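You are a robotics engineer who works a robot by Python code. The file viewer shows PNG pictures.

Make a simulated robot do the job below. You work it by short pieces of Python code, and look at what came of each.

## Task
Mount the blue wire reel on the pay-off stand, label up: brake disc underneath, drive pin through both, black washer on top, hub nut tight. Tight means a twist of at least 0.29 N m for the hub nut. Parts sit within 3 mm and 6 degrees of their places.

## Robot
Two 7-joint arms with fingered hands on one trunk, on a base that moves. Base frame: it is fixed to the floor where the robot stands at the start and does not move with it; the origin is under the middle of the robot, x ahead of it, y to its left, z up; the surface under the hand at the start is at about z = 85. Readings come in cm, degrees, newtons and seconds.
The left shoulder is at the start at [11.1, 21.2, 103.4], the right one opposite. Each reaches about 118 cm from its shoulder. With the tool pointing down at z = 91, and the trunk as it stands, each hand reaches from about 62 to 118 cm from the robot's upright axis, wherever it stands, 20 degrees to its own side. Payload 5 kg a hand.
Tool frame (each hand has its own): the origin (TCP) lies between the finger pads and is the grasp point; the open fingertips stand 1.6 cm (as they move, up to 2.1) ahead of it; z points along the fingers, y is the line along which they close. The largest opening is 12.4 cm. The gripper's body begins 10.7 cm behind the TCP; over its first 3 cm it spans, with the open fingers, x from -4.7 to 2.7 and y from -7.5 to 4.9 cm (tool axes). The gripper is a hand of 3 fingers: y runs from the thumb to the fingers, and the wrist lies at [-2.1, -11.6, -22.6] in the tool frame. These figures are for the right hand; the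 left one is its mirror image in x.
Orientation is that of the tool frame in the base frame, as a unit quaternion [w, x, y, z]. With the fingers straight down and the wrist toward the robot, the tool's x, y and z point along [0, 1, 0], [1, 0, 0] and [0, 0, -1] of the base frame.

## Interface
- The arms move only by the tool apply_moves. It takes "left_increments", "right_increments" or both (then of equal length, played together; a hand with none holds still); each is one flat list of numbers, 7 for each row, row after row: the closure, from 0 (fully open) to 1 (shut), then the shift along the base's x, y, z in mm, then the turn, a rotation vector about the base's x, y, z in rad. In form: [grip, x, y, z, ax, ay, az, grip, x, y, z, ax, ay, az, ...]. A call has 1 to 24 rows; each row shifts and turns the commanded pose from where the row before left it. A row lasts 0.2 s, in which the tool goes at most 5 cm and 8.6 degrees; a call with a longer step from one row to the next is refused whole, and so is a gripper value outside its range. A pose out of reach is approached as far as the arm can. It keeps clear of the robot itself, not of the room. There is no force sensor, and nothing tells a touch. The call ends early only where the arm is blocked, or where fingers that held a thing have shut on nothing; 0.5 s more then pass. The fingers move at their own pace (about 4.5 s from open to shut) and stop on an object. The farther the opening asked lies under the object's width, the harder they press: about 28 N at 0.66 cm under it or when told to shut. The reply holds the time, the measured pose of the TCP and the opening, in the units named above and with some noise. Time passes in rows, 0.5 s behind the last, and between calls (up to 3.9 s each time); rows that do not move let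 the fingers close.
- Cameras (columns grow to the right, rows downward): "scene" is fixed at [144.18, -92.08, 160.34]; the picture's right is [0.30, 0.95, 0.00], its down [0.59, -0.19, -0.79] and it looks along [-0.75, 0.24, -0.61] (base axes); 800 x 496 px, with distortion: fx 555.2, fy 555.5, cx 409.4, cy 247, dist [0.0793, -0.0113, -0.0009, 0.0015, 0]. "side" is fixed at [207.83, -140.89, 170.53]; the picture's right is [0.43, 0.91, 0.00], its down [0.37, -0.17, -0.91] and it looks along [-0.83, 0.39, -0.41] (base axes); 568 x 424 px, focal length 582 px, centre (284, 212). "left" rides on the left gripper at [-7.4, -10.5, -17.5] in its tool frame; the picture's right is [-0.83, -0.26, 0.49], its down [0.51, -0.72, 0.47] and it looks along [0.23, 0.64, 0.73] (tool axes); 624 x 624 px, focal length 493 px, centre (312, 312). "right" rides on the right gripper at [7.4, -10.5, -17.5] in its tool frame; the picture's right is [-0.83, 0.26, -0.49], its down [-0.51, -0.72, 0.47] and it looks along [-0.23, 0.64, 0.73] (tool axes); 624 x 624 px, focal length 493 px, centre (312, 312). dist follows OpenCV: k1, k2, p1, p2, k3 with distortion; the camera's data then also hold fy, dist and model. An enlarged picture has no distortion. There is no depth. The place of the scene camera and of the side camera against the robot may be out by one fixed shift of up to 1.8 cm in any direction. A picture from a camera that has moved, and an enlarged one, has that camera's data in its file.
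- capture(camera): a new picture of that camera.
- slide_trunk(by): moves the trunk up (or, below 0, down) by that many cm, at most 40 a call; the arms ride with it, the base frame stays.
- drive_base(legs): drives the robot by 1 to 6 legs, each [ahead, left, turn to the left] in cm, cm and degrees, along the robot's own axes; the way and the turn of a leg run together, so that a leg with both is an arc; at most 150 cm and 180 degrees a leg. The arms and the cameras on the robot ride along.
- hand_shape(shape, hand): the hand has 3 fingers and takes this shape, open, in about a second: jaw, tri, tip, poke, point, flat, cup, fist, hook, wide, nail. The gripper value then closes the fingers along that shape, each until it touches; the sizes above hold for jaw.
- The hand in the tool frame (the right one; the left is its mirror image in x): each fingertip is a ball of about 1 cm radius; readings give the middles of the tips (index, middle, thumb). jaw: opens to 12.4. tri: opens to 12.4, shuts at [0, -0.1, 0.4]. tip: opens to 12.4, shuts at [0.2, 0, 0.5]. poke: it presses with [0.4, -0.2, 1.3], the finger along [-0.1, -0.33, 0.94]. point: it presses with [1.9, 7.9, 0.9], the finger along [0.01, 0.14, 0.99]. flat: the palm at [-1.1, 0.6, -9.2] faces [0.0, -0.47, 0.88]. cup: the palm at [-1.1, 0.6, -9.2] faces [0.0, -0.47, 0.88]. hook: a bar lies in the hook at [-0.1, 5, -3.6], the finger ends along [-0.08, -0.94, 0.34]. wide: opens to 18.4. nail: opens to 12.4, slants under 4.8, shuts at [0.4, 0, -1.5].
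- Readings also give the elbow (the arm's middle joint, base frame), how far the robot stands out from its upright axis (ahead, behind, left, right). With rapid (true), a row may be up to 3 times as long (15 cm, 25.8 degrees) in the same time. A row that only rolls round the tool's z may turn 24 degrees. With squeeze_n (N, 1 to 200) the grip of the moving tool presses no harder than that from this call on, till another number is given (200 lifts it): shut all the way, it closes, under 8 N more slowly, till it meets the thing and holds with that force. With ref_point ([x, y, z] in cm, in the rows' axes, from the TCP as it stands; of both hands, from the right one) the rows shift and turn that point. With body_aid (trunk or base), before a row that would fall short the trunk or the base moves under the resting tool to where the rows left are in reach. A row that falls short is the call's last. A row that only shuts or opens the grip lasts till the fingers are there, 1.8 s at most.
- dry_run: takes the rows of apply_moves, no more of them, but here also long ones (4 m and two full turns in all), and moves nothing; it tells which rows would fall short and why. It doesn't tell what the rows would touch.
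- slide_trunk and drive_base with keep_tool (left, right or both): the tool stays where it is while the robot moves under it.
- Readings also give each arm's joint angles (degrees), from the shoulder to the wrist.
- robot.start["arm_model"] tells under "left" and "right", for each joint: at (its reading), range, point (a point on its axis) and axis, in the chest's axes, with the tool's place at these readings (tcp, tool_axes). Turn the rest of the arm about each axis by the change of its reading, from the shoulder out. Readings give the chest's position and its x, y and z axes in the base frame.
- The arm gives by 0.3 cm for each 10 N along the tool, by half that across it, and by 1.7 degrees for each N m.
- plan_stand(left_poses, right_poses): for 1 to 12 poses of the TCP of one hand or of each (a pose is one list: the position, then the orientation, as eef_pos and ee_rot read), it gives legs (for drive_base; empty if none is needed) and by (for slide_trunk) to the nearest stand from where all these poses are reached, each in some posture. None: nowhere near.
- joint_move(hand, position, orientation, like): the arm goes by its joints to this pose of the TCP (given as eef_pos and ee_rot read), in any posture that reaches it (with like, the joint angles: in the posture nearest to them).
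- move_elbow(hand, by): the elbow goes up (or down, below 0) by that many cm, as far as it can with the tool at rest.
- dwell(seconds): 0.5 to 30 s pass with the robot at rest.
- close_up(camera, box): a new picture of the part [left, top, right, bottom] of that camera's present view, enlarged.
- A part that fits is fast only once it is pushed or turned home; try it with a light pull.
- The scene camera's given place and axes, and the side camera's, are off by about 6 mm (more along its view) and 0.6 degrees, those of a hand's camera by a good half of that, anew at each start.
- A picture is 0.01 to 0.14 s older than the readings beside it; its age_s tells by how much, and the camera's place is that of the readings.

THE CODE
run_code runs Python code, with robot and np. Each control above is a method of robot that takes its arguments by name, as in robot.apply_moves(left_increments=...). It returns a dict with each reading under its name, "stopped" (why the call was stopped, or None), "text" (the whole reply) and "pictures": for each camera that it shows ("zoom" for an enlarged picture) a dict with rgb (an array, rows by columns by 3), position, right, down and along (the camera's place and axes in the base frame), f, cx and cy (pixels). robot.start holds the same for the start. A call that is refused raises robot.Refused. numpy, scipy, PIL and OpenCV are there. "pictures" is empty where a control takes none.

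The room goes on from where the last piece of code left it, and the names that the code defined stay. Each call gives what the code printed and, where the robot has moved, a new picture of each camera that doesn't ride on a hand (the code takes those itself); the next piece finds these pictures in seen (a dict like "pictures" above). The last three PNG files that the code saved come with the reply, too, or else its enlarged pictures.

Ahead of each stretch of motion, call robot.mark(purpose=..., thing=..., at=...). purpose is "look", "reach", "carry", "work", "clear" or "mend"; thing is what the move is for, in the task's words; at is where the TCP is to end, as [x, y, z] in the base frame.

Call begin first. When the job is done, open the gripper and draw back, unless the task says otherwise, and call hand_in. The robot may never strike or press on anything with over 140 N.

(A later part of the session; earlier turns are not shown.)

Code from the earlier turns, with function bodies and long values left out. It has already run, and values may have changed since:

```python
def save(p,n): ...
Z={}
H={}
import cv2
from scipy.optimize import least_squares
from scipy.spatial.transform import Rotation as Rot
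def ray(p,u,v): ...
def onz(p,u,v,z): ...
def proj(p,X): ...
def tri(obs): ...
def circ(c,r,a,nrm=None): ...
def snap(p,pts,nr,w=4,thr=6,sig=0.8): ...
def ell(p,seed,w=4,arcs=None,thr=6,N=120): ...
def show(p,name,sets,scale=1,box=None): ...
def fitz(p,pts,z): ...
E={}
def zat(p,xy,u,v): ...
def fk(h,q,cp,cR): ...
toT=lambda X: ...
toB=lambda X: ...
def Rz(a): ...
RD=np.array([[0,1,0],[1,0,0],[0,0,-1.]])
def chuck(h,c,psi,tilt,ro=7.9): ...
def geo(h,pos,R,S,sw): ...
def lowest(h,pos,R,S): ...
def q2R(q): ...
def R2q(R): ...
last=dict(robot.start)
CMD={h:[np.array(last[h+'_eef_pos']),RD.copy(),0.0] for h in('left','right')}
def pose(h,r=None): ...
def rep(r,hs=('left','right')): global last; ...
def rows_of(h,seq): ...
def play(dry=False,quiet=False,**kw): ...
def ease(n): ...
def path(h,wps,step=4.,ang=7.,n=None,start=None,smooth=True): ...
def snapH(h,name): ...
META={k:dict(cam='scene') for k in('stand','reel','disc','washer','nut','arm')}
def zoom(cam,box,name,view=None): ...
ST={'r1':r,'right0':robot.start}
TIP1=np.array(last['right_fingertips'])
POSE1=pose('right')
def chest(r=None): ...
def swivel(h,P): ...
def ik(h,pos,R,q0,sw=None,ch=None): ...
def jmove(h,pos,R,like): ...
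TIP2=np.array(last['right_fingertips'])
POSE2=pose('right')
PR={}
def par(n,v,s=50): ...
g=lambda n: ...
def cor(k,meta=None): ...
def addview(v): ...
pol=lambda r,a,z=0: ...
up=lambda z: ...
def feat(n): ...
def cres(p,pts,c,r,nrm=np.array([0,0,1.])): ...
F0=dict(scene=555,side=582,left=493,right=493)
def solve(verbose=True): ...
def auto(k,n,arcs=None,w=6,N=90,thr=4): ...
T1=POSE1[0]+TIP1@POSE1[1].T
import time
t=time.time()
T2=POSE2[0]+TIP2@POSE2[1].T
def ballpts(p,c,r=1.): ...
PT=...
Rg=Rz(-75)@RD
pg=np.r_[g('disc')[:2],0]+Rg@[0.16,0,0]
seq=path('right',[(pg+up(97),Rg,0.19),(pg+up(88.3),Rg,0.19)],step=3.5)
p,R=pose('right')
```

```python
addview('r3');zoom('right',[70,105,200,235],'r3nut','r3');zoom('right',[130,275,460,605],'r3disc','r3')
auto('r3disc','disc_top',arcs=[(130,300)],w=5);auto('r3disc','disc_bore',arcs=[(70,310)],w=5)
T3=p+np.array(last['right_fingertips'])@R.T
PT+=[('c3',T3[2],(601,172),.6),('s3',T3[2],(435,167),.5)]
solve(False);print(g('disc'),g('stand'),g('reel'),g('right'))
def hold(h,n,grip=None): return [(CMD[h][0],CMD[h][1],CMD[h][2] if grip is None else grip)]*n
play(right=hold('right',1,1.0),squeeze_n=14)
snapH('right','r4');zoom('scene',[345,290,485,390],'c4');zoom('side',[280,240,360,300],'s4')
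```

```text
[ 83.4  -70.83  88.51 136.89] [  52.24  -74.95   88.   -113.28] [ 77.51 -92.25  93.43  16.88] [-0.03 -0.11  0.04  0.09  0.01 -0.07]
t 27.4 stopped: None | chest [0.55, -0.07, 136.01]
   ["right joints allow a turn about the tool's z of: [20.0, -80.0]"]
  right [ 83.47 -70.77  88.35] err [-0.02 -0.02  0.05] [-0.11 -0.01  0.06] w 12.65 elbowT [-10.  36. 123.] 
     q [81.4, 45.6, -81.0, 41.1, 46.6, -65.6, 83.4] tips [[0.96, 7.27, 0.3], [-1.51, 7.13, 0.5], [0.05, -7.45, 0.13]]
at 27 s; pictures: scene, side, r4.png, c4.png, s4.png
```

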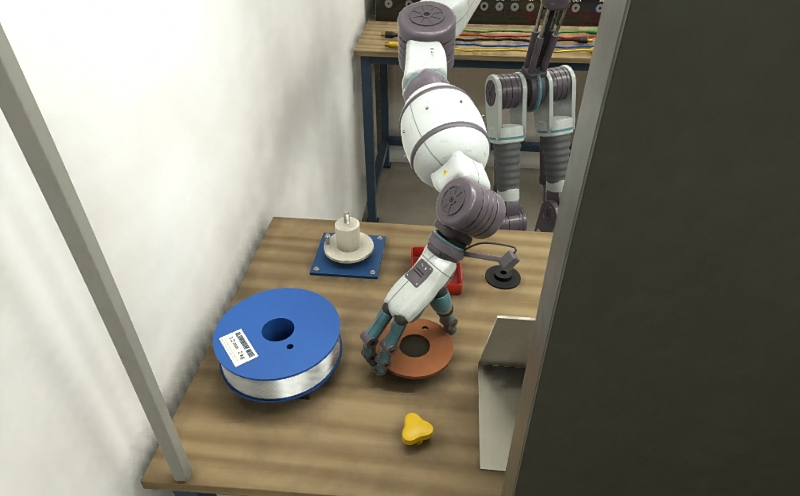

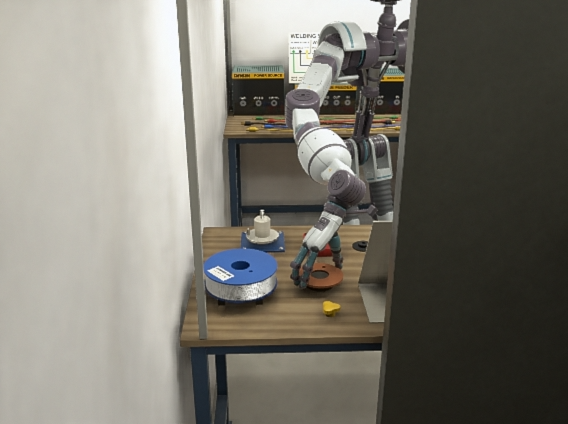

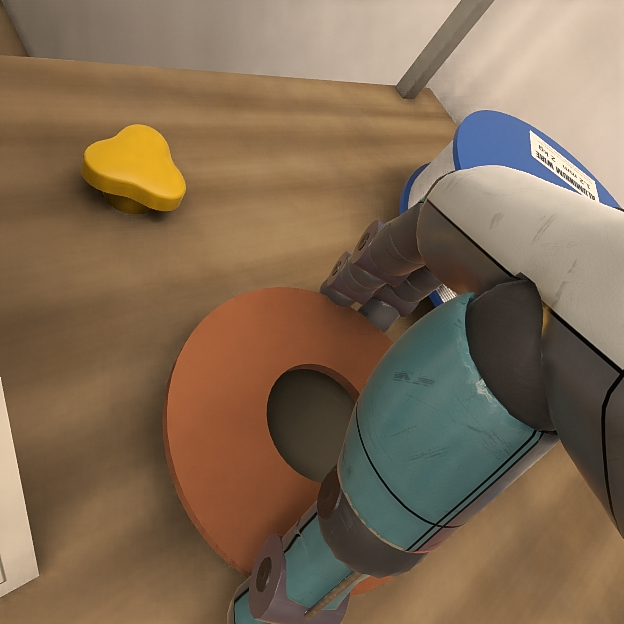

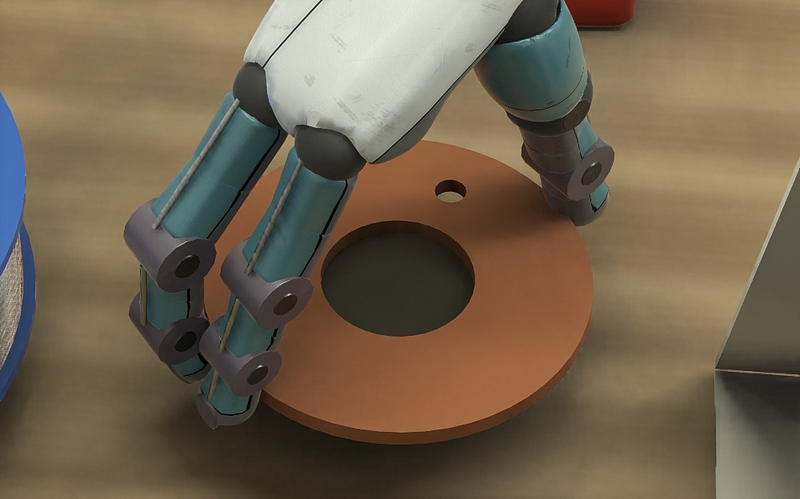

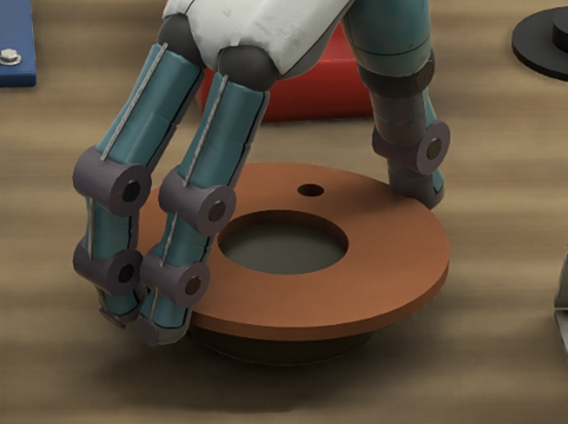

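```python
def links(P,R,h):
    s=1 if h=='left' else -1
    L=[(P[1]+(P[3]-P[1])*t,6.) for t in(.35,.5,.65,.8)]+[(P[3],7.5)]+[(P[3]+(P[5]-P[3])*t,r) for t,r in((.2,5.5),(.45,8.5),(.6,8.5),(.8,5.5),(1,5.5))]
    L+=[(P[7]+R@np.array(v),r) for v,r in(((2*s,-7,-17),4),((1*s,-3,-13),4),((0,2,-10.5),3.3),((-7.4*s,-11,-18.3),2.2))]
    return np.array([l[0] for l in L]),np.array([l[1] for l in L])
def predict(ch=None,q0=None,every=3,**seqs):
    Q={h:np.array((q0 or {}).get(h,last[h+'_joint angles'])) for h in seqs};n=len(next(iter(seqs.values())))
    for i in range(n):
        LL={};s=''
        for h in seqs:
            Q[h],e,P=ik(h,seqs[h][i][0],seqs[h][i][1],Q[h],ch=ch);C,r=LL[h]=links(P,seqs[h][i][1],h);T=toT(C)
            over=T[:,0]>-8;tab=(T[over,2]-r[over]-85).min() if over.any() else 99
            sgn=min((np.linalg.norm(np.c_[T[:,0]-41-15*t,np.minimum(T[:,1]-48.5,0),T[:,2]-85-26.6*t],axis=1)-r).min() for t in np.linspace(0,1,10))
            s+=f" {h[0]} e{e:.1f} q{Q[h].round().astype(int).tolist()} sw{swivel(h,P):.0f} el{toT(P[3]).round().astype(int).tolist()} wall{(T[:,1]-r+1.5).min():.0f} tab{tab:.0f} sign{sgn:.0f}"
        if len(LL)==2: s+=' arms %.0f'%(np.linalg.norm(LL['left'][0][:,None]-LL['right'][0][None],axis=2)-LL['left'][1][:,None]-LL['right'][1][None]).min()
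        if i%every==0 or i==n-1: print(i,s)
    return Q
cD=g('disc')[:3]+[0.0,0.02,0];dl=Rg.T@(cD-CMD['right'][0]);print(dl)
R2=Rz(-75+g('stand')[3]+360-g('disc')[3])@RD;cS=g('stand')[:3].copy()
p2=np.r_[cS[:2],98.6]-R2@dl
Rm=lambda y:Rz(y)@RD
seq=path('right',[(pg+up(92),Rg,1),(np.array([78,-70,100]),Rm(-52),1),(p2+[3,0.5,1.5],Rm(25),1),(p2,R2,1)],step=3.5,ang=6.5)
predict(right=seq);play(dry=True,right=seq)
```

```text
[-0.11  0.04 -0.21]
0  r e0.0 q[82, 46, -80, 43, 46, -67, 83] sw90 el[-10, 35, 124] wall29 tab12 sign10
3  r e0.0 q[83, 58, -78, 62, 47, -68, 75] sw89 el[-13, 27, 127] wall21 tab19 sign15
6  r e0.0 q[82, 70, -78, 75, 54, -59, 59] sw92 el[-19, 19, 129] wall13 tab22 sign20
9  r e0.0 q[80, 79, -79, 82, 66, -47, 37] sw96 el[-24, 14, 131] wall8 tab22 sign24
12  r e0.0 q[78, 85, -79, 83, 88, -39, 3] sw99 el[-28, 11, 133] wall5 tab22 sign29
15  r e0.0 q[76, 90, -79, 82, 113, -41, -35] sw103 el[-31, 10, 135] wall4 tab22 sign34
18  r e0.0 q[75, 92, -81, 79, 130, -50, -64] sw106 el[-33, 9, 135] wall3 tab21 sign39
19  r e0.0 q[75, 92, -82, 78, 131, -51, -68] sw107 el[-33, 9, 135] wall3 tab21 sign40
every row is in reach
right fingertips at the last pose, as now bent (base frame): [[57.6, -70.0, 98.1], [58.9, -72.1, 97.9], [46.0, -79.1, 98.3]]
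at 27 s; pictures: scene, side
```

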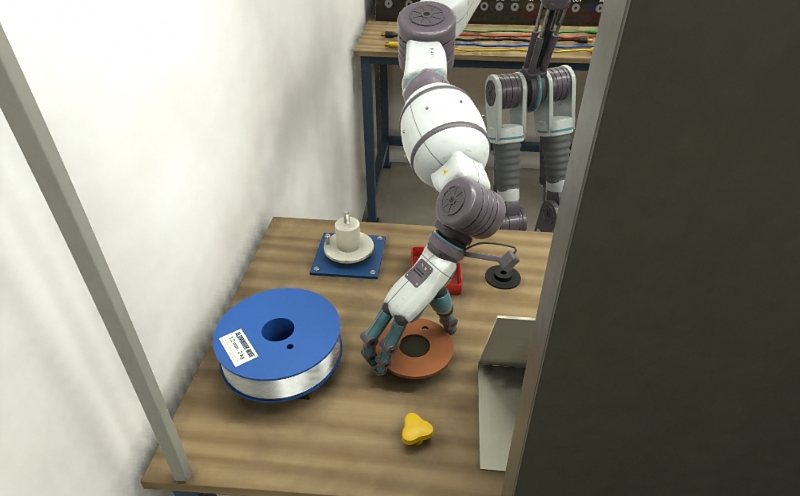

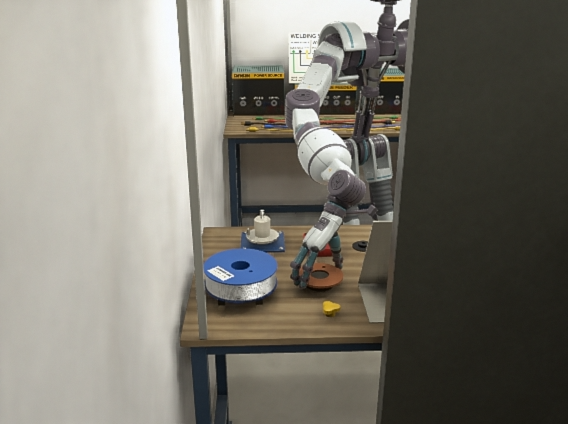

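```python
robot.mark(purpose='carry',thing='brake disc',at=[float(p2[0]),float(p2[1]),88.4])
play(right=path('right',[(pg+up(92),Rg,1),(np.array([80,-70.3,98]),Rm(-62),1)],step=3.5,ang=6.5))
r=robot.move_elbow(hand='right',by=-17);rep(r,['right'])
seq=path('right',[(np.array([76,-70.5,100]),Rm(-48),1),(p2+[3,0.5,1.5],Rm(25),1),(p2,R2,1)],step=3.5,ang=6.5)
predict(right=seq,every=5)
if r['right_width']>12.3 and play(dry=True,right=seq): play(right=seq)
ST['r5']=snapH('right','r5');zoom('scene',[295,175,405,260],'c5');zoom('side',[228,190,298,245],'s5')
```

```text
t 28.9 stopped: None | chest [0.59, -0.1, 135.97]
   ["right joints allow a turn about the tool's z of: [60.0, -100.0]"]
  right [ 80.   -70.33  98.08] err [ 0.   -0.03  0.08] [ 0.    0.   -0.09] w 11.79 elbowT [-13.  26. 128.] 
     q [85.4, 59.4, -80.7, 63.8, 48.2, -68.5, 76.2] tips [[0.96, 7.27, 0.3], [-1.51, 7.13, 0.5], [-0.03, -7.36, 0.07]]
t 31.5 stopped: None | chest [0.8, -0.06, 135.87]
  right [ 80.03 -70.34  98.09] err [ 0.03 -0.04  0.09] [ 0.08  0.14 -0.12] w 11.86 elbowT [-16.  35. 111.] 
     q [56.3, 41.1, -12.2, 63.6, 10.3, -82.5, 51.0] tips [[0.86, 7.11, 0.41], [-1.51, 7.13, 0.5], [-0.05, -7.51, 0.15]]
0  r e0.0 q[54, 43, -12, 67, 13, -82, 49] sw40 el[-16, 33, 111] wall27 tab21 sign16
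5  r e0.0 q[37, 55, -2, 81, 39, -73, 23] sw51 el[-24, 22, 112] wall16 tab22 sign24
10  r e0.0 q[18, 62, 12, 84, 69, -67, -15] sw59 el[-31, 15, 114] wall9 tab22 sign31
15  r e0.0 q[9, 63, 23, 79, 88, -79, -53] sw59 el[-34, 13, 114] wall5 tab21 sign39
16  r e0.0 q[8, 63, 24, 79, 90, -79, -56] sw59 el[-35, 13, 115] wall5 tab21 sign40
at 31 s; pictures: scene, side, r5.png, c5.png, s5.png
```

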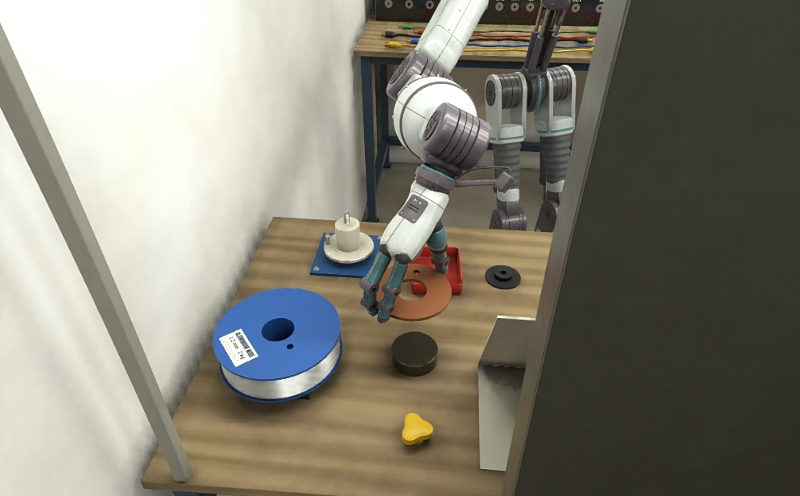

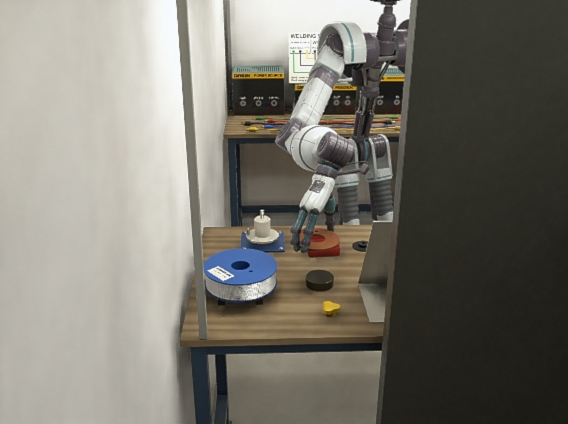

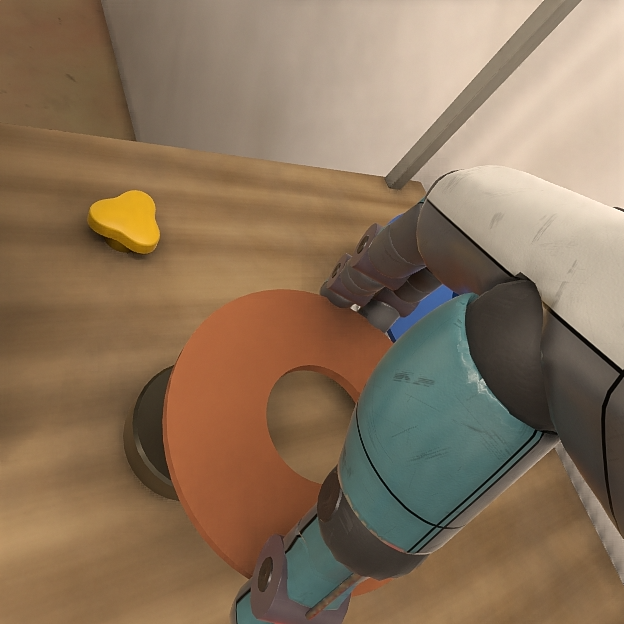

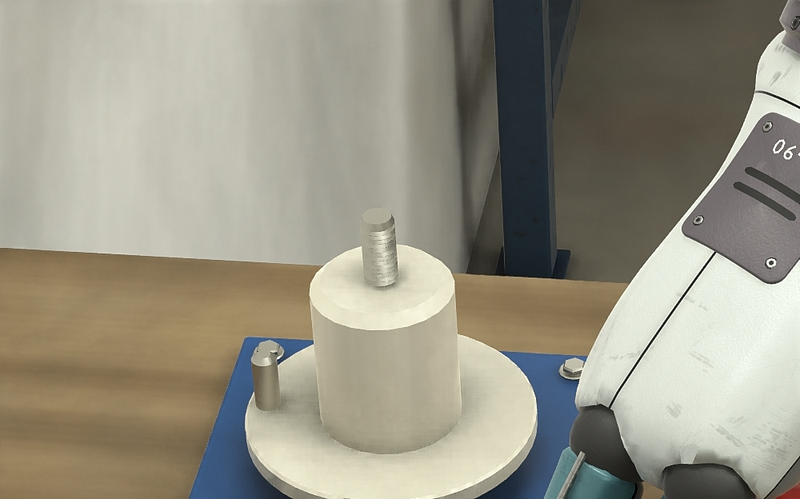

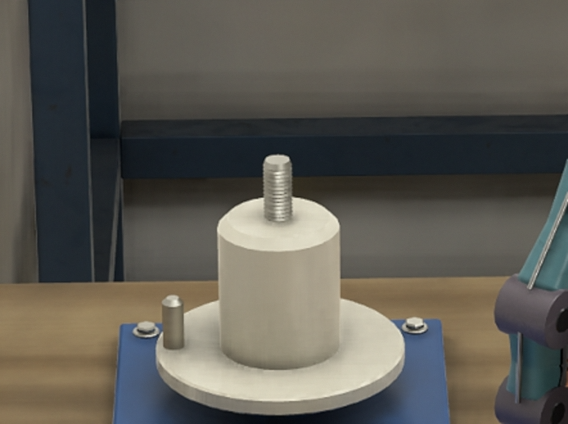

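```python
addview('r5');zoom('right',[75,175,175,275],'r5nut','r5')
if play(dry=True,right=seq): play(right=seq)
ST['r6']=snapH('right','r6');zoom('scene',[295,175,405,260],'c6');zoom('side',[228,190,298,245],'s6')
```

```text
every row is in reach
right fingertips at the last pose, as now bent (base frame): [[57.4, -70.0, 98.0], [58.9, -72.1, 97.9], [46.0, -79.2, 98.3]]
t 35.2 stopped: None | chest [0.79, -0.05, 135.87]
   ["right joints allow a turn about the tool's z of: [140.0, -120.0]"]
  right [ 51.98 -74.76  98.38] err [-0.17  0.12 -0.01] [-0.   -0.26  0.15] w 11.82 elbowT [-35.  14. 114.] 
     q [9.0, 61.6, 24.4, 78.4, 88.4, -80.7, -56.5] tips [[0.83, 7.09, 0.39], [-1.6, 7.03, 0.48], [0.01, -7.61, 0.1]]
at 35 s; pictures: scene, side, r6.png, c6.png, s6.png
```

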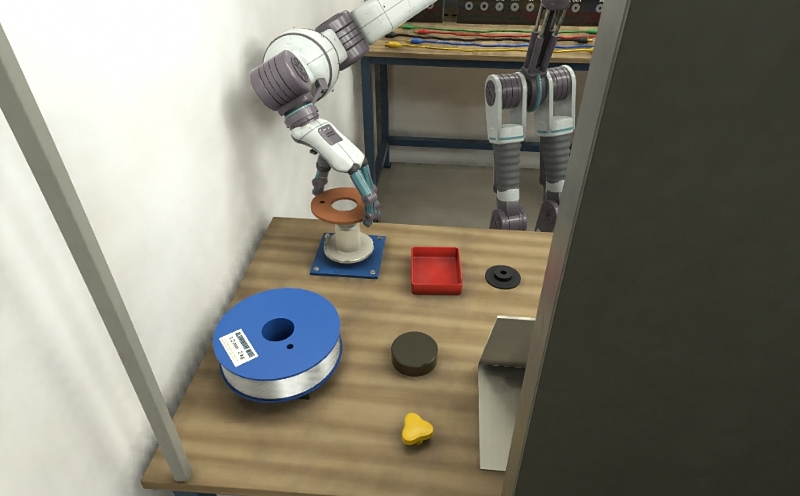

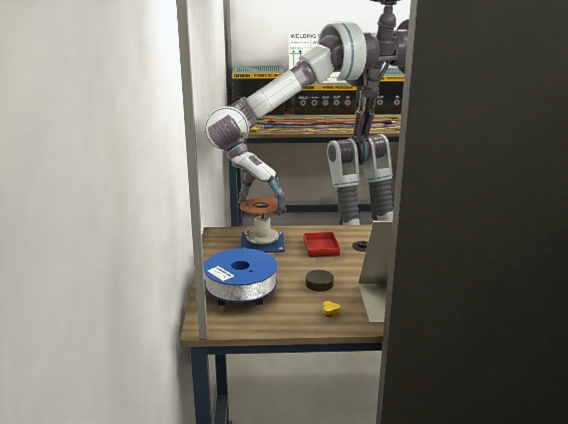

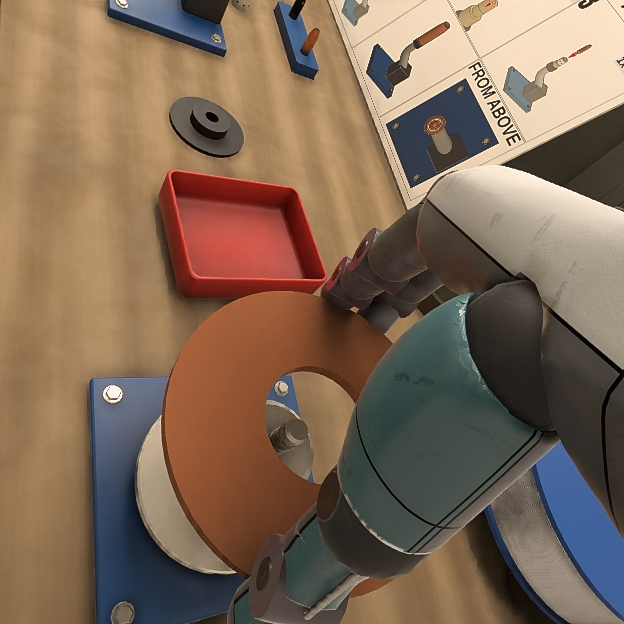

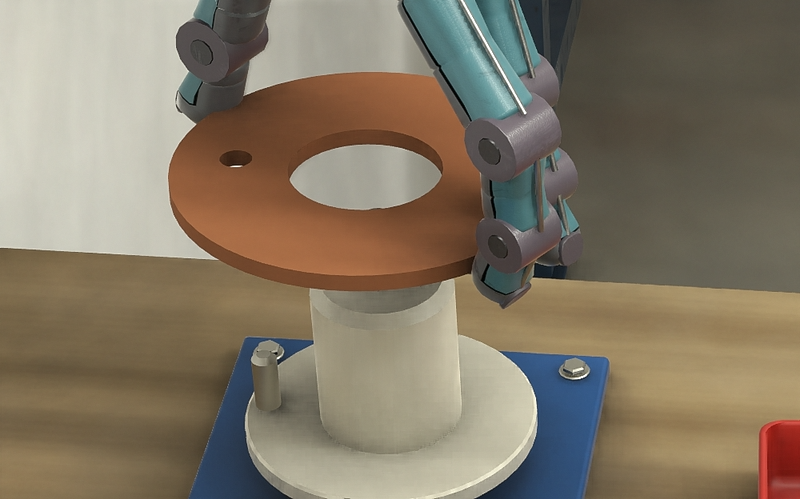

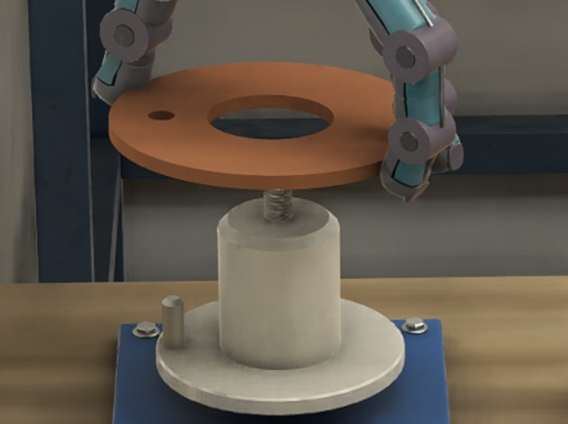

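```python
addview('r6');zoom('right',[160,85,255,170],'r6washer','r6');zoom('right',[85,280,425,620],'r6disc','r6');zoom('right',[255,370,345,460],'r6stud','r6')
auto('r6washer','w_top',arcs=[(200,40)],w=12);auto('r6washer','w_hole',w=12,N=50,thr=3);auto('r6disc','plat_top',arcs=[(95,215)],w=4)
def fitobj(x0,D,obs,edges=None,tiltsig=5):
    """x0=[x,y,z,hole azimuth,tx,ty]; obs: (pic,feature,arcs)"""
    def F(x,n):
        Rt=Rot.from_rotvec(np.radians([x[4],x[5],0])).as_matrix()
        off,r=dict(top=(up(0),D[0]),bore=(up(0),D[1]),hole=(pol(D[3],x[3]),D[2]),bot=(up(-D[-1]),D[0]))[n]
        return x[:3]+Rt@off,r,Rt
    x=np.array(x0,float);C={k:cor(k) for k,_,_ in obs}
    for w in(9,4,2):
        ED=[]
        for k,n,arcs in obs:
            c,r,Rt=F(x,n);a=np.linspace(0,2*np.pi,36 if n=='hole' else 90,endpoint=False)
            q=proj(C[k],circ([0,0,0],r,a)@Rt.T+c);t=np.roll(q,-1,0)-np.roll(q,1,0);nr=np.c_[t[:,1],-t[:,0]];nr/=np.linalg.norm(nr,axis=1)[:,None]
            if arcs:
                d=q-q.mean(0);ia=np.degrees(np.arctan2(d[:,1],d[:,0]))%360;m=np.zeros(len(q),bool)
                for lo,hi in arcs: m|=((ia-lo)%360)<=((hi-lo)%360)
                q=q[m];nr=nr[m]
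            pts=snap(Z[k],q,nr,w=w,thr=3)
            if len(pts): ED.append((k,n,pts))
        def f(x):
            o=[]
            for k,n,pts in ED:
                c,r,Rt=F(x,n);o.append(cres(C[k],pts,c,r,Rt[:,2])/(C[k]['f']/F0[META[k]['cam']])/.15)
            return np.concatenate(o+[x[4:]/tiltsig,[(x[3]-x0[3])/30]])
        r=least_squares(f,x,loss='cauchy',f_scale=2);x=r.x
    for k in C: show(Z[k],'o_'+k+'.png',[p for a,n,p in ED if a==k])
    print('fit',x,'rms',np.median(np.abs(r.fun)).round(2));return x
x=fitobj([52.1,-74.85,98.5,-113.3,0,0],g('discD'),[('c6','top',[(60,290)]),('c6','bore',None),('c6','hole',None),('s6','top',[(40,320)]),('s6','bore',None),('s6','hole',None),('r6disc','top',[(130,280)]),('r6disc','bore',[(95,310)])])
print(g('stand'),proj(cor('r6stud'),feat('stud')),proj(cor('r6stud'),feat('bolt_0')),proj(cor('r6disc'),feat('bolt_1')))
save(Z['r6stud'],'r6stud.png')
```

```text
fit [  52.21  -75.16   98.46 -113.46   -1.98   -1.46] rms 0.52
[  52.24  -74.95   88.   -113.28] [[294.39 422.19]] [[189.9  124.59]] [[ 49.91 209.17]]
at 35 s; pictures: o_s6.png, o_r6disc.png, r6stud.png
```

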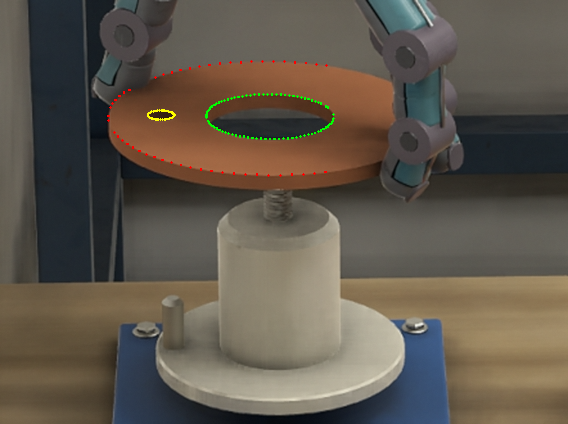

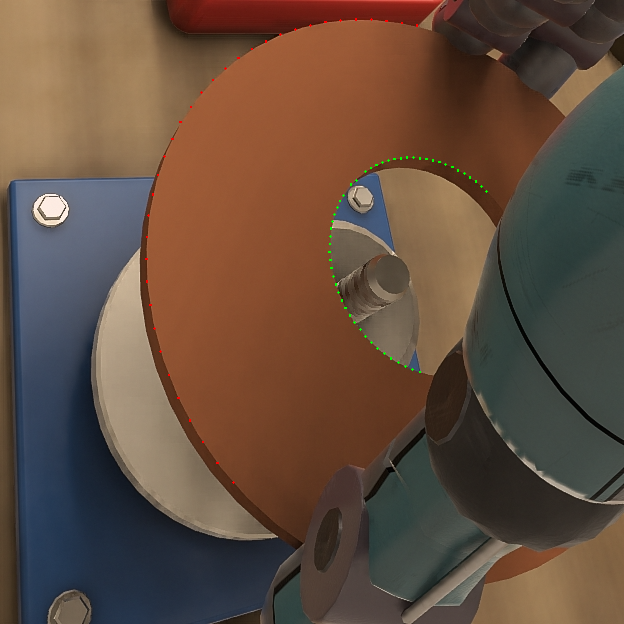

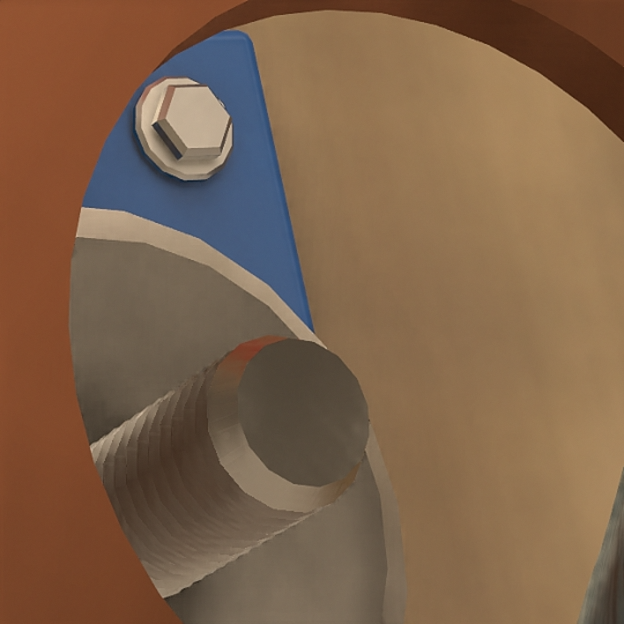

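```python
PT+=[('r6stud','stud',(303,412),.2),('r6stud','bolt_0',(195,116),.3),('r6disc','bolt_1',(52.5,206.5),.3)]
solve(False);print(g('stand'),g('standD'),g('washer'),g('right'),g('v_r6'))
x=fitobj(x,g('discD'),[('c6','top',[(60,290)]),('c6','bore',None),('c6','hole',None),('s6','top',[(40,320)]),('s6','bore',None),('s6','hole',None),('r6disc','top',[(130,280)]),('r6disc','bore',[(95,310)])])
def retarget(h,x,tgt,az):
    dR=Rz(az-x[3])@Rot.from_rotvec(-np.radians([x[4],x[5],0])).as_matrix()
    return np.array(tgt)+dR@(CMD[h][0]-x[:3]),dR@CMD[h][1]
cS=g('stand')[:3].copy();azS=g('stand')[3]
pa,Ra=retarget('right',x,[*cS[:2],95.5],azS)
play(right=path('right',[(pa,Ra,1),(pa-up(4.1),Ra,1)],step=1.0))
ST['r7']=snapH('right','r7');zoom('scene',[295,200,405,285],'c7');zoom('side',[228,200,298,255],'s7');zoom('right',[85,280,425,620],'r7disc')
ob=lambda i:[(f'c{i}','top',[(60,215)]),(f'c{i}','bore',[(10,170)]),(f'c{i}','hole',None),(f's{i}','top',[(40,200)]),(f's{i}','hole',None),(f'r{i}disc','top',[(130,280)])]
x=fitobj([*cS[:2],91.4,azS,0,0],g('discD'),ob(7))
```

```text
[  52.19  -74.94   88.   -113.36] [5.2  0.59 8.6  2.33 4.44 2.5  5.51] [ 68.51 -46.83  85.44] [-0.02 -0.08  0.18  0.08  0.04 -0.08] [ 0.02 -0.01 -0.12 -0.02  0.02  0.06]
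fit [  52.16  -75.21   98.46 -113.14   -2.65   -1.24] rms 0.38
t 37.4 stopped: None | chest [0.82, -0.04, 135.87]
   ["right joints allow a turn about the tool's z of: [150.0, -120.0]"]
  right [ 52.14 -74.59  91.27] err [-0.04  0.03 -0.08] [-0.12 -0.1   0.11] w 11.81 elbowT [-34.  15. 111.] 
     q [11.9, 58.3, 19.5, 72.6, 87.9, -78.8, -60.6] tips [[0.87, 7.09, 0.42], [-1.6, 7.03, 0.48], [-0.08, -7.52, 0.14]]
fit [  52.32  -74.92   91.24 -114.32   -1.18   -1.02] rms 0.53
at 37 s; pictures: scene, side, o_c7.png, o_s7.png, o_r7disc.png
```

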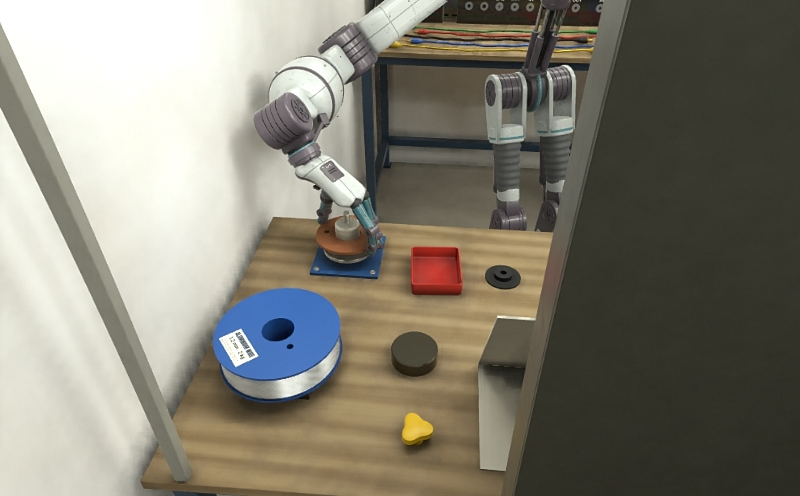

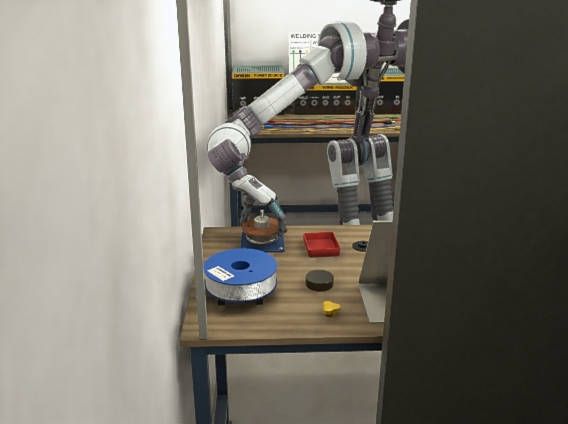

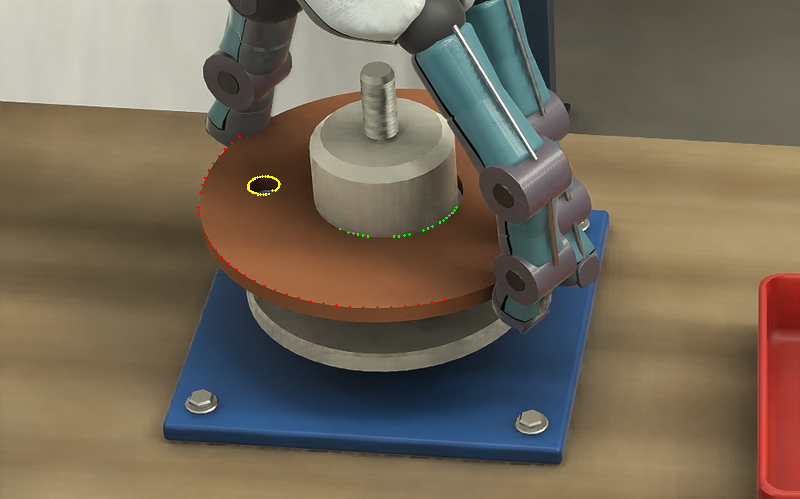

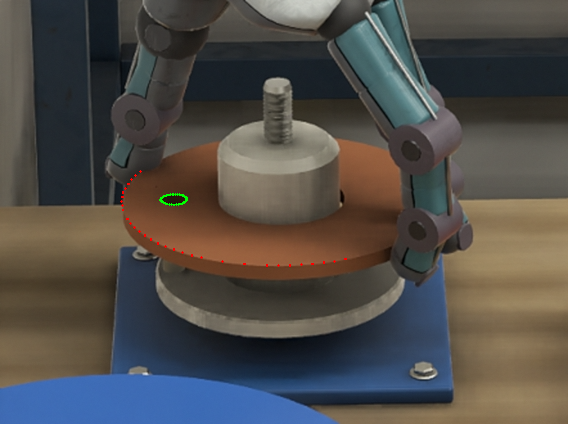

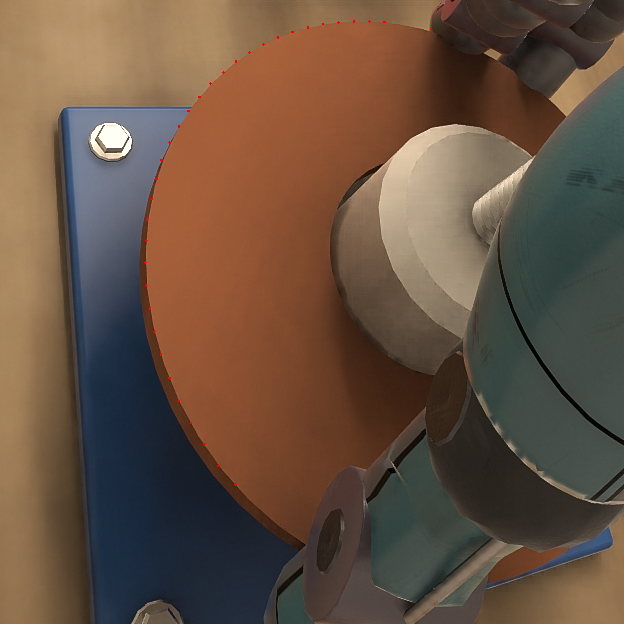

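```python
pb=CMD['right'][0]+[-0.07,-0.04,-2.68];Rb=Rot.from_rotvec(np.radians([.7,.7,0])).as_matrix()@CMD['right'][1]
play(right=path('right',[(pb,Rb,1)],step=0.6))
ST['r8']=snapH('right','r8');zoom('scene',[295,200,405,285],'c8');zoom('side',[228,200,298,255],'s8');zoom('right',[85,280,425,620],'r8disc')
x=fitobj([*cS[:2],88.6,azS,0,0],g('discD'),[o for o in ob(8) if o[1]=='top'])
```

```text
t 39.4 stopped: None | chest [0.34, 0.14, 135.8]
   ["right joints allow a turn about the tool's z of: [150.0, -110.0]"]
  right [ 52.19 -74.55  89.96] err [0.08 0.11 1.29] [-0.24 -0.19  0.06] w 11.39 elbowT [-34.  16. 111.] 
     q [13.4, 57.7, 17.9, 70.3, 87.8, -78.9, -61.8] tips [[0.84, 5.84, 0.68], [-1.53, 6.19, 0.49], [-0.03, -6.27, 0.52]]
fit [  52.16  -74.93   88.76 -113.36   -0.22    0.2 ] rms 0.37
at 39 s; pictures: scene, side, o_c8.png, o_s8.png, o_r8disc.png
```

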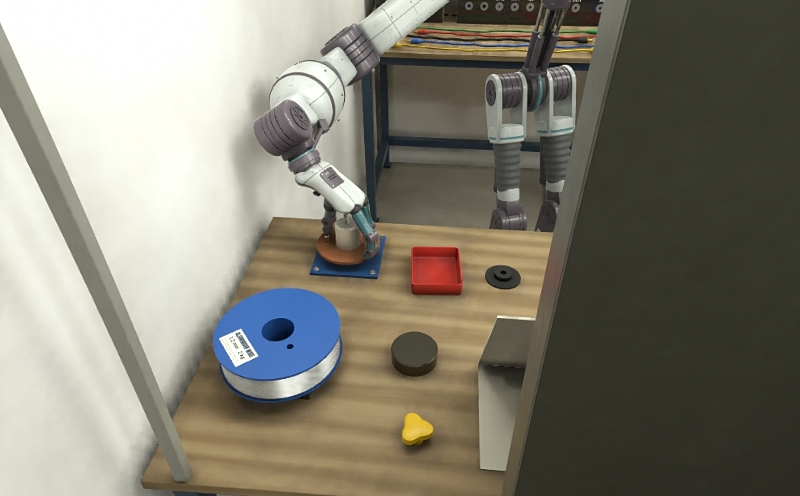

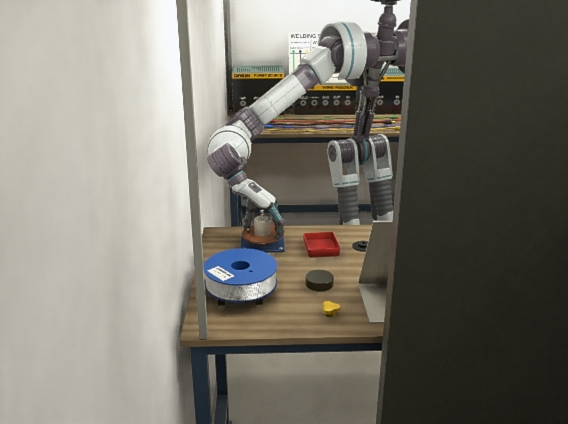

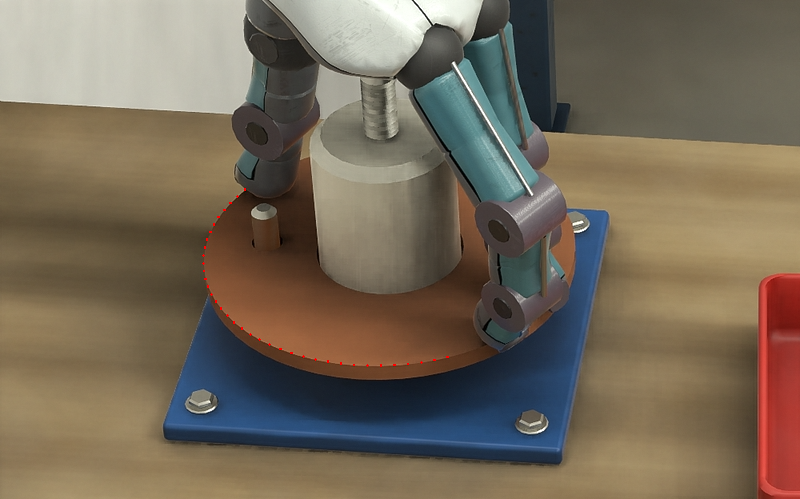

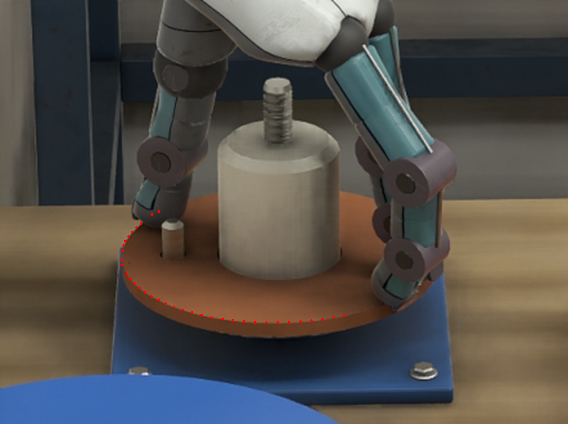

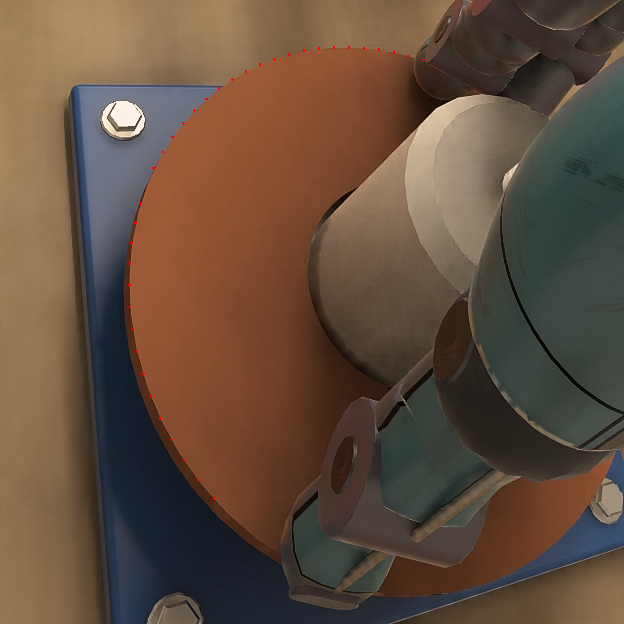

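```python
robot.mark(purpose='clear',thing='brake disc',at=[52,-74.6,101])
p0,R0,_=CMD['right']
play(right=path('right',[(p0+up(2.5),R0,.38),(np.r_[p0[:2],101],R0,.42)],start=[p0,R0,.38],step=3))
ST['r9']=snapH('right','r9');zoom('scene',[295,200,405,285],'c9');zoom('side',[228,200,298,255],'s9');zoom('right',[85,330,379,624],'r9disc')
x=fitobj([*cS[:2],88.6,azS,0,0],g('discD'),[('c9','top',[(310,215)]),('c9','bore',[(10,170)]),('s9','top',[(335,190)]),('r9disc','top',[(100,300)])])
```

```text
t 41.1 stopped: None | chest [0.62, -0.08, 135.93]
   ["right joints allow a turn about the tool's z of: [210.0, -120.0]"]
  right [ 52.1  -74.39 101.12] err [-0.01  0.27  0.12] [-0.03 -0.04 -0.04] w 10.68 elbowT [-33.  13. 115.] 
     q [12.3, 63.1, 23.3, 76.8, 90.6, -84.9, -53.8] tips [[0.81, 6.44, 0.52], [-1.59, 6.23, 0.53], [-0.03, -6.34, 0.27]]
fit [  52.08  -74.93   88.72 -113.36   -0.07    0.14] rms 0.1
at 41 s; pictures: scene, side, o_c9.png, o_s9.png, o_r9disc.png
```

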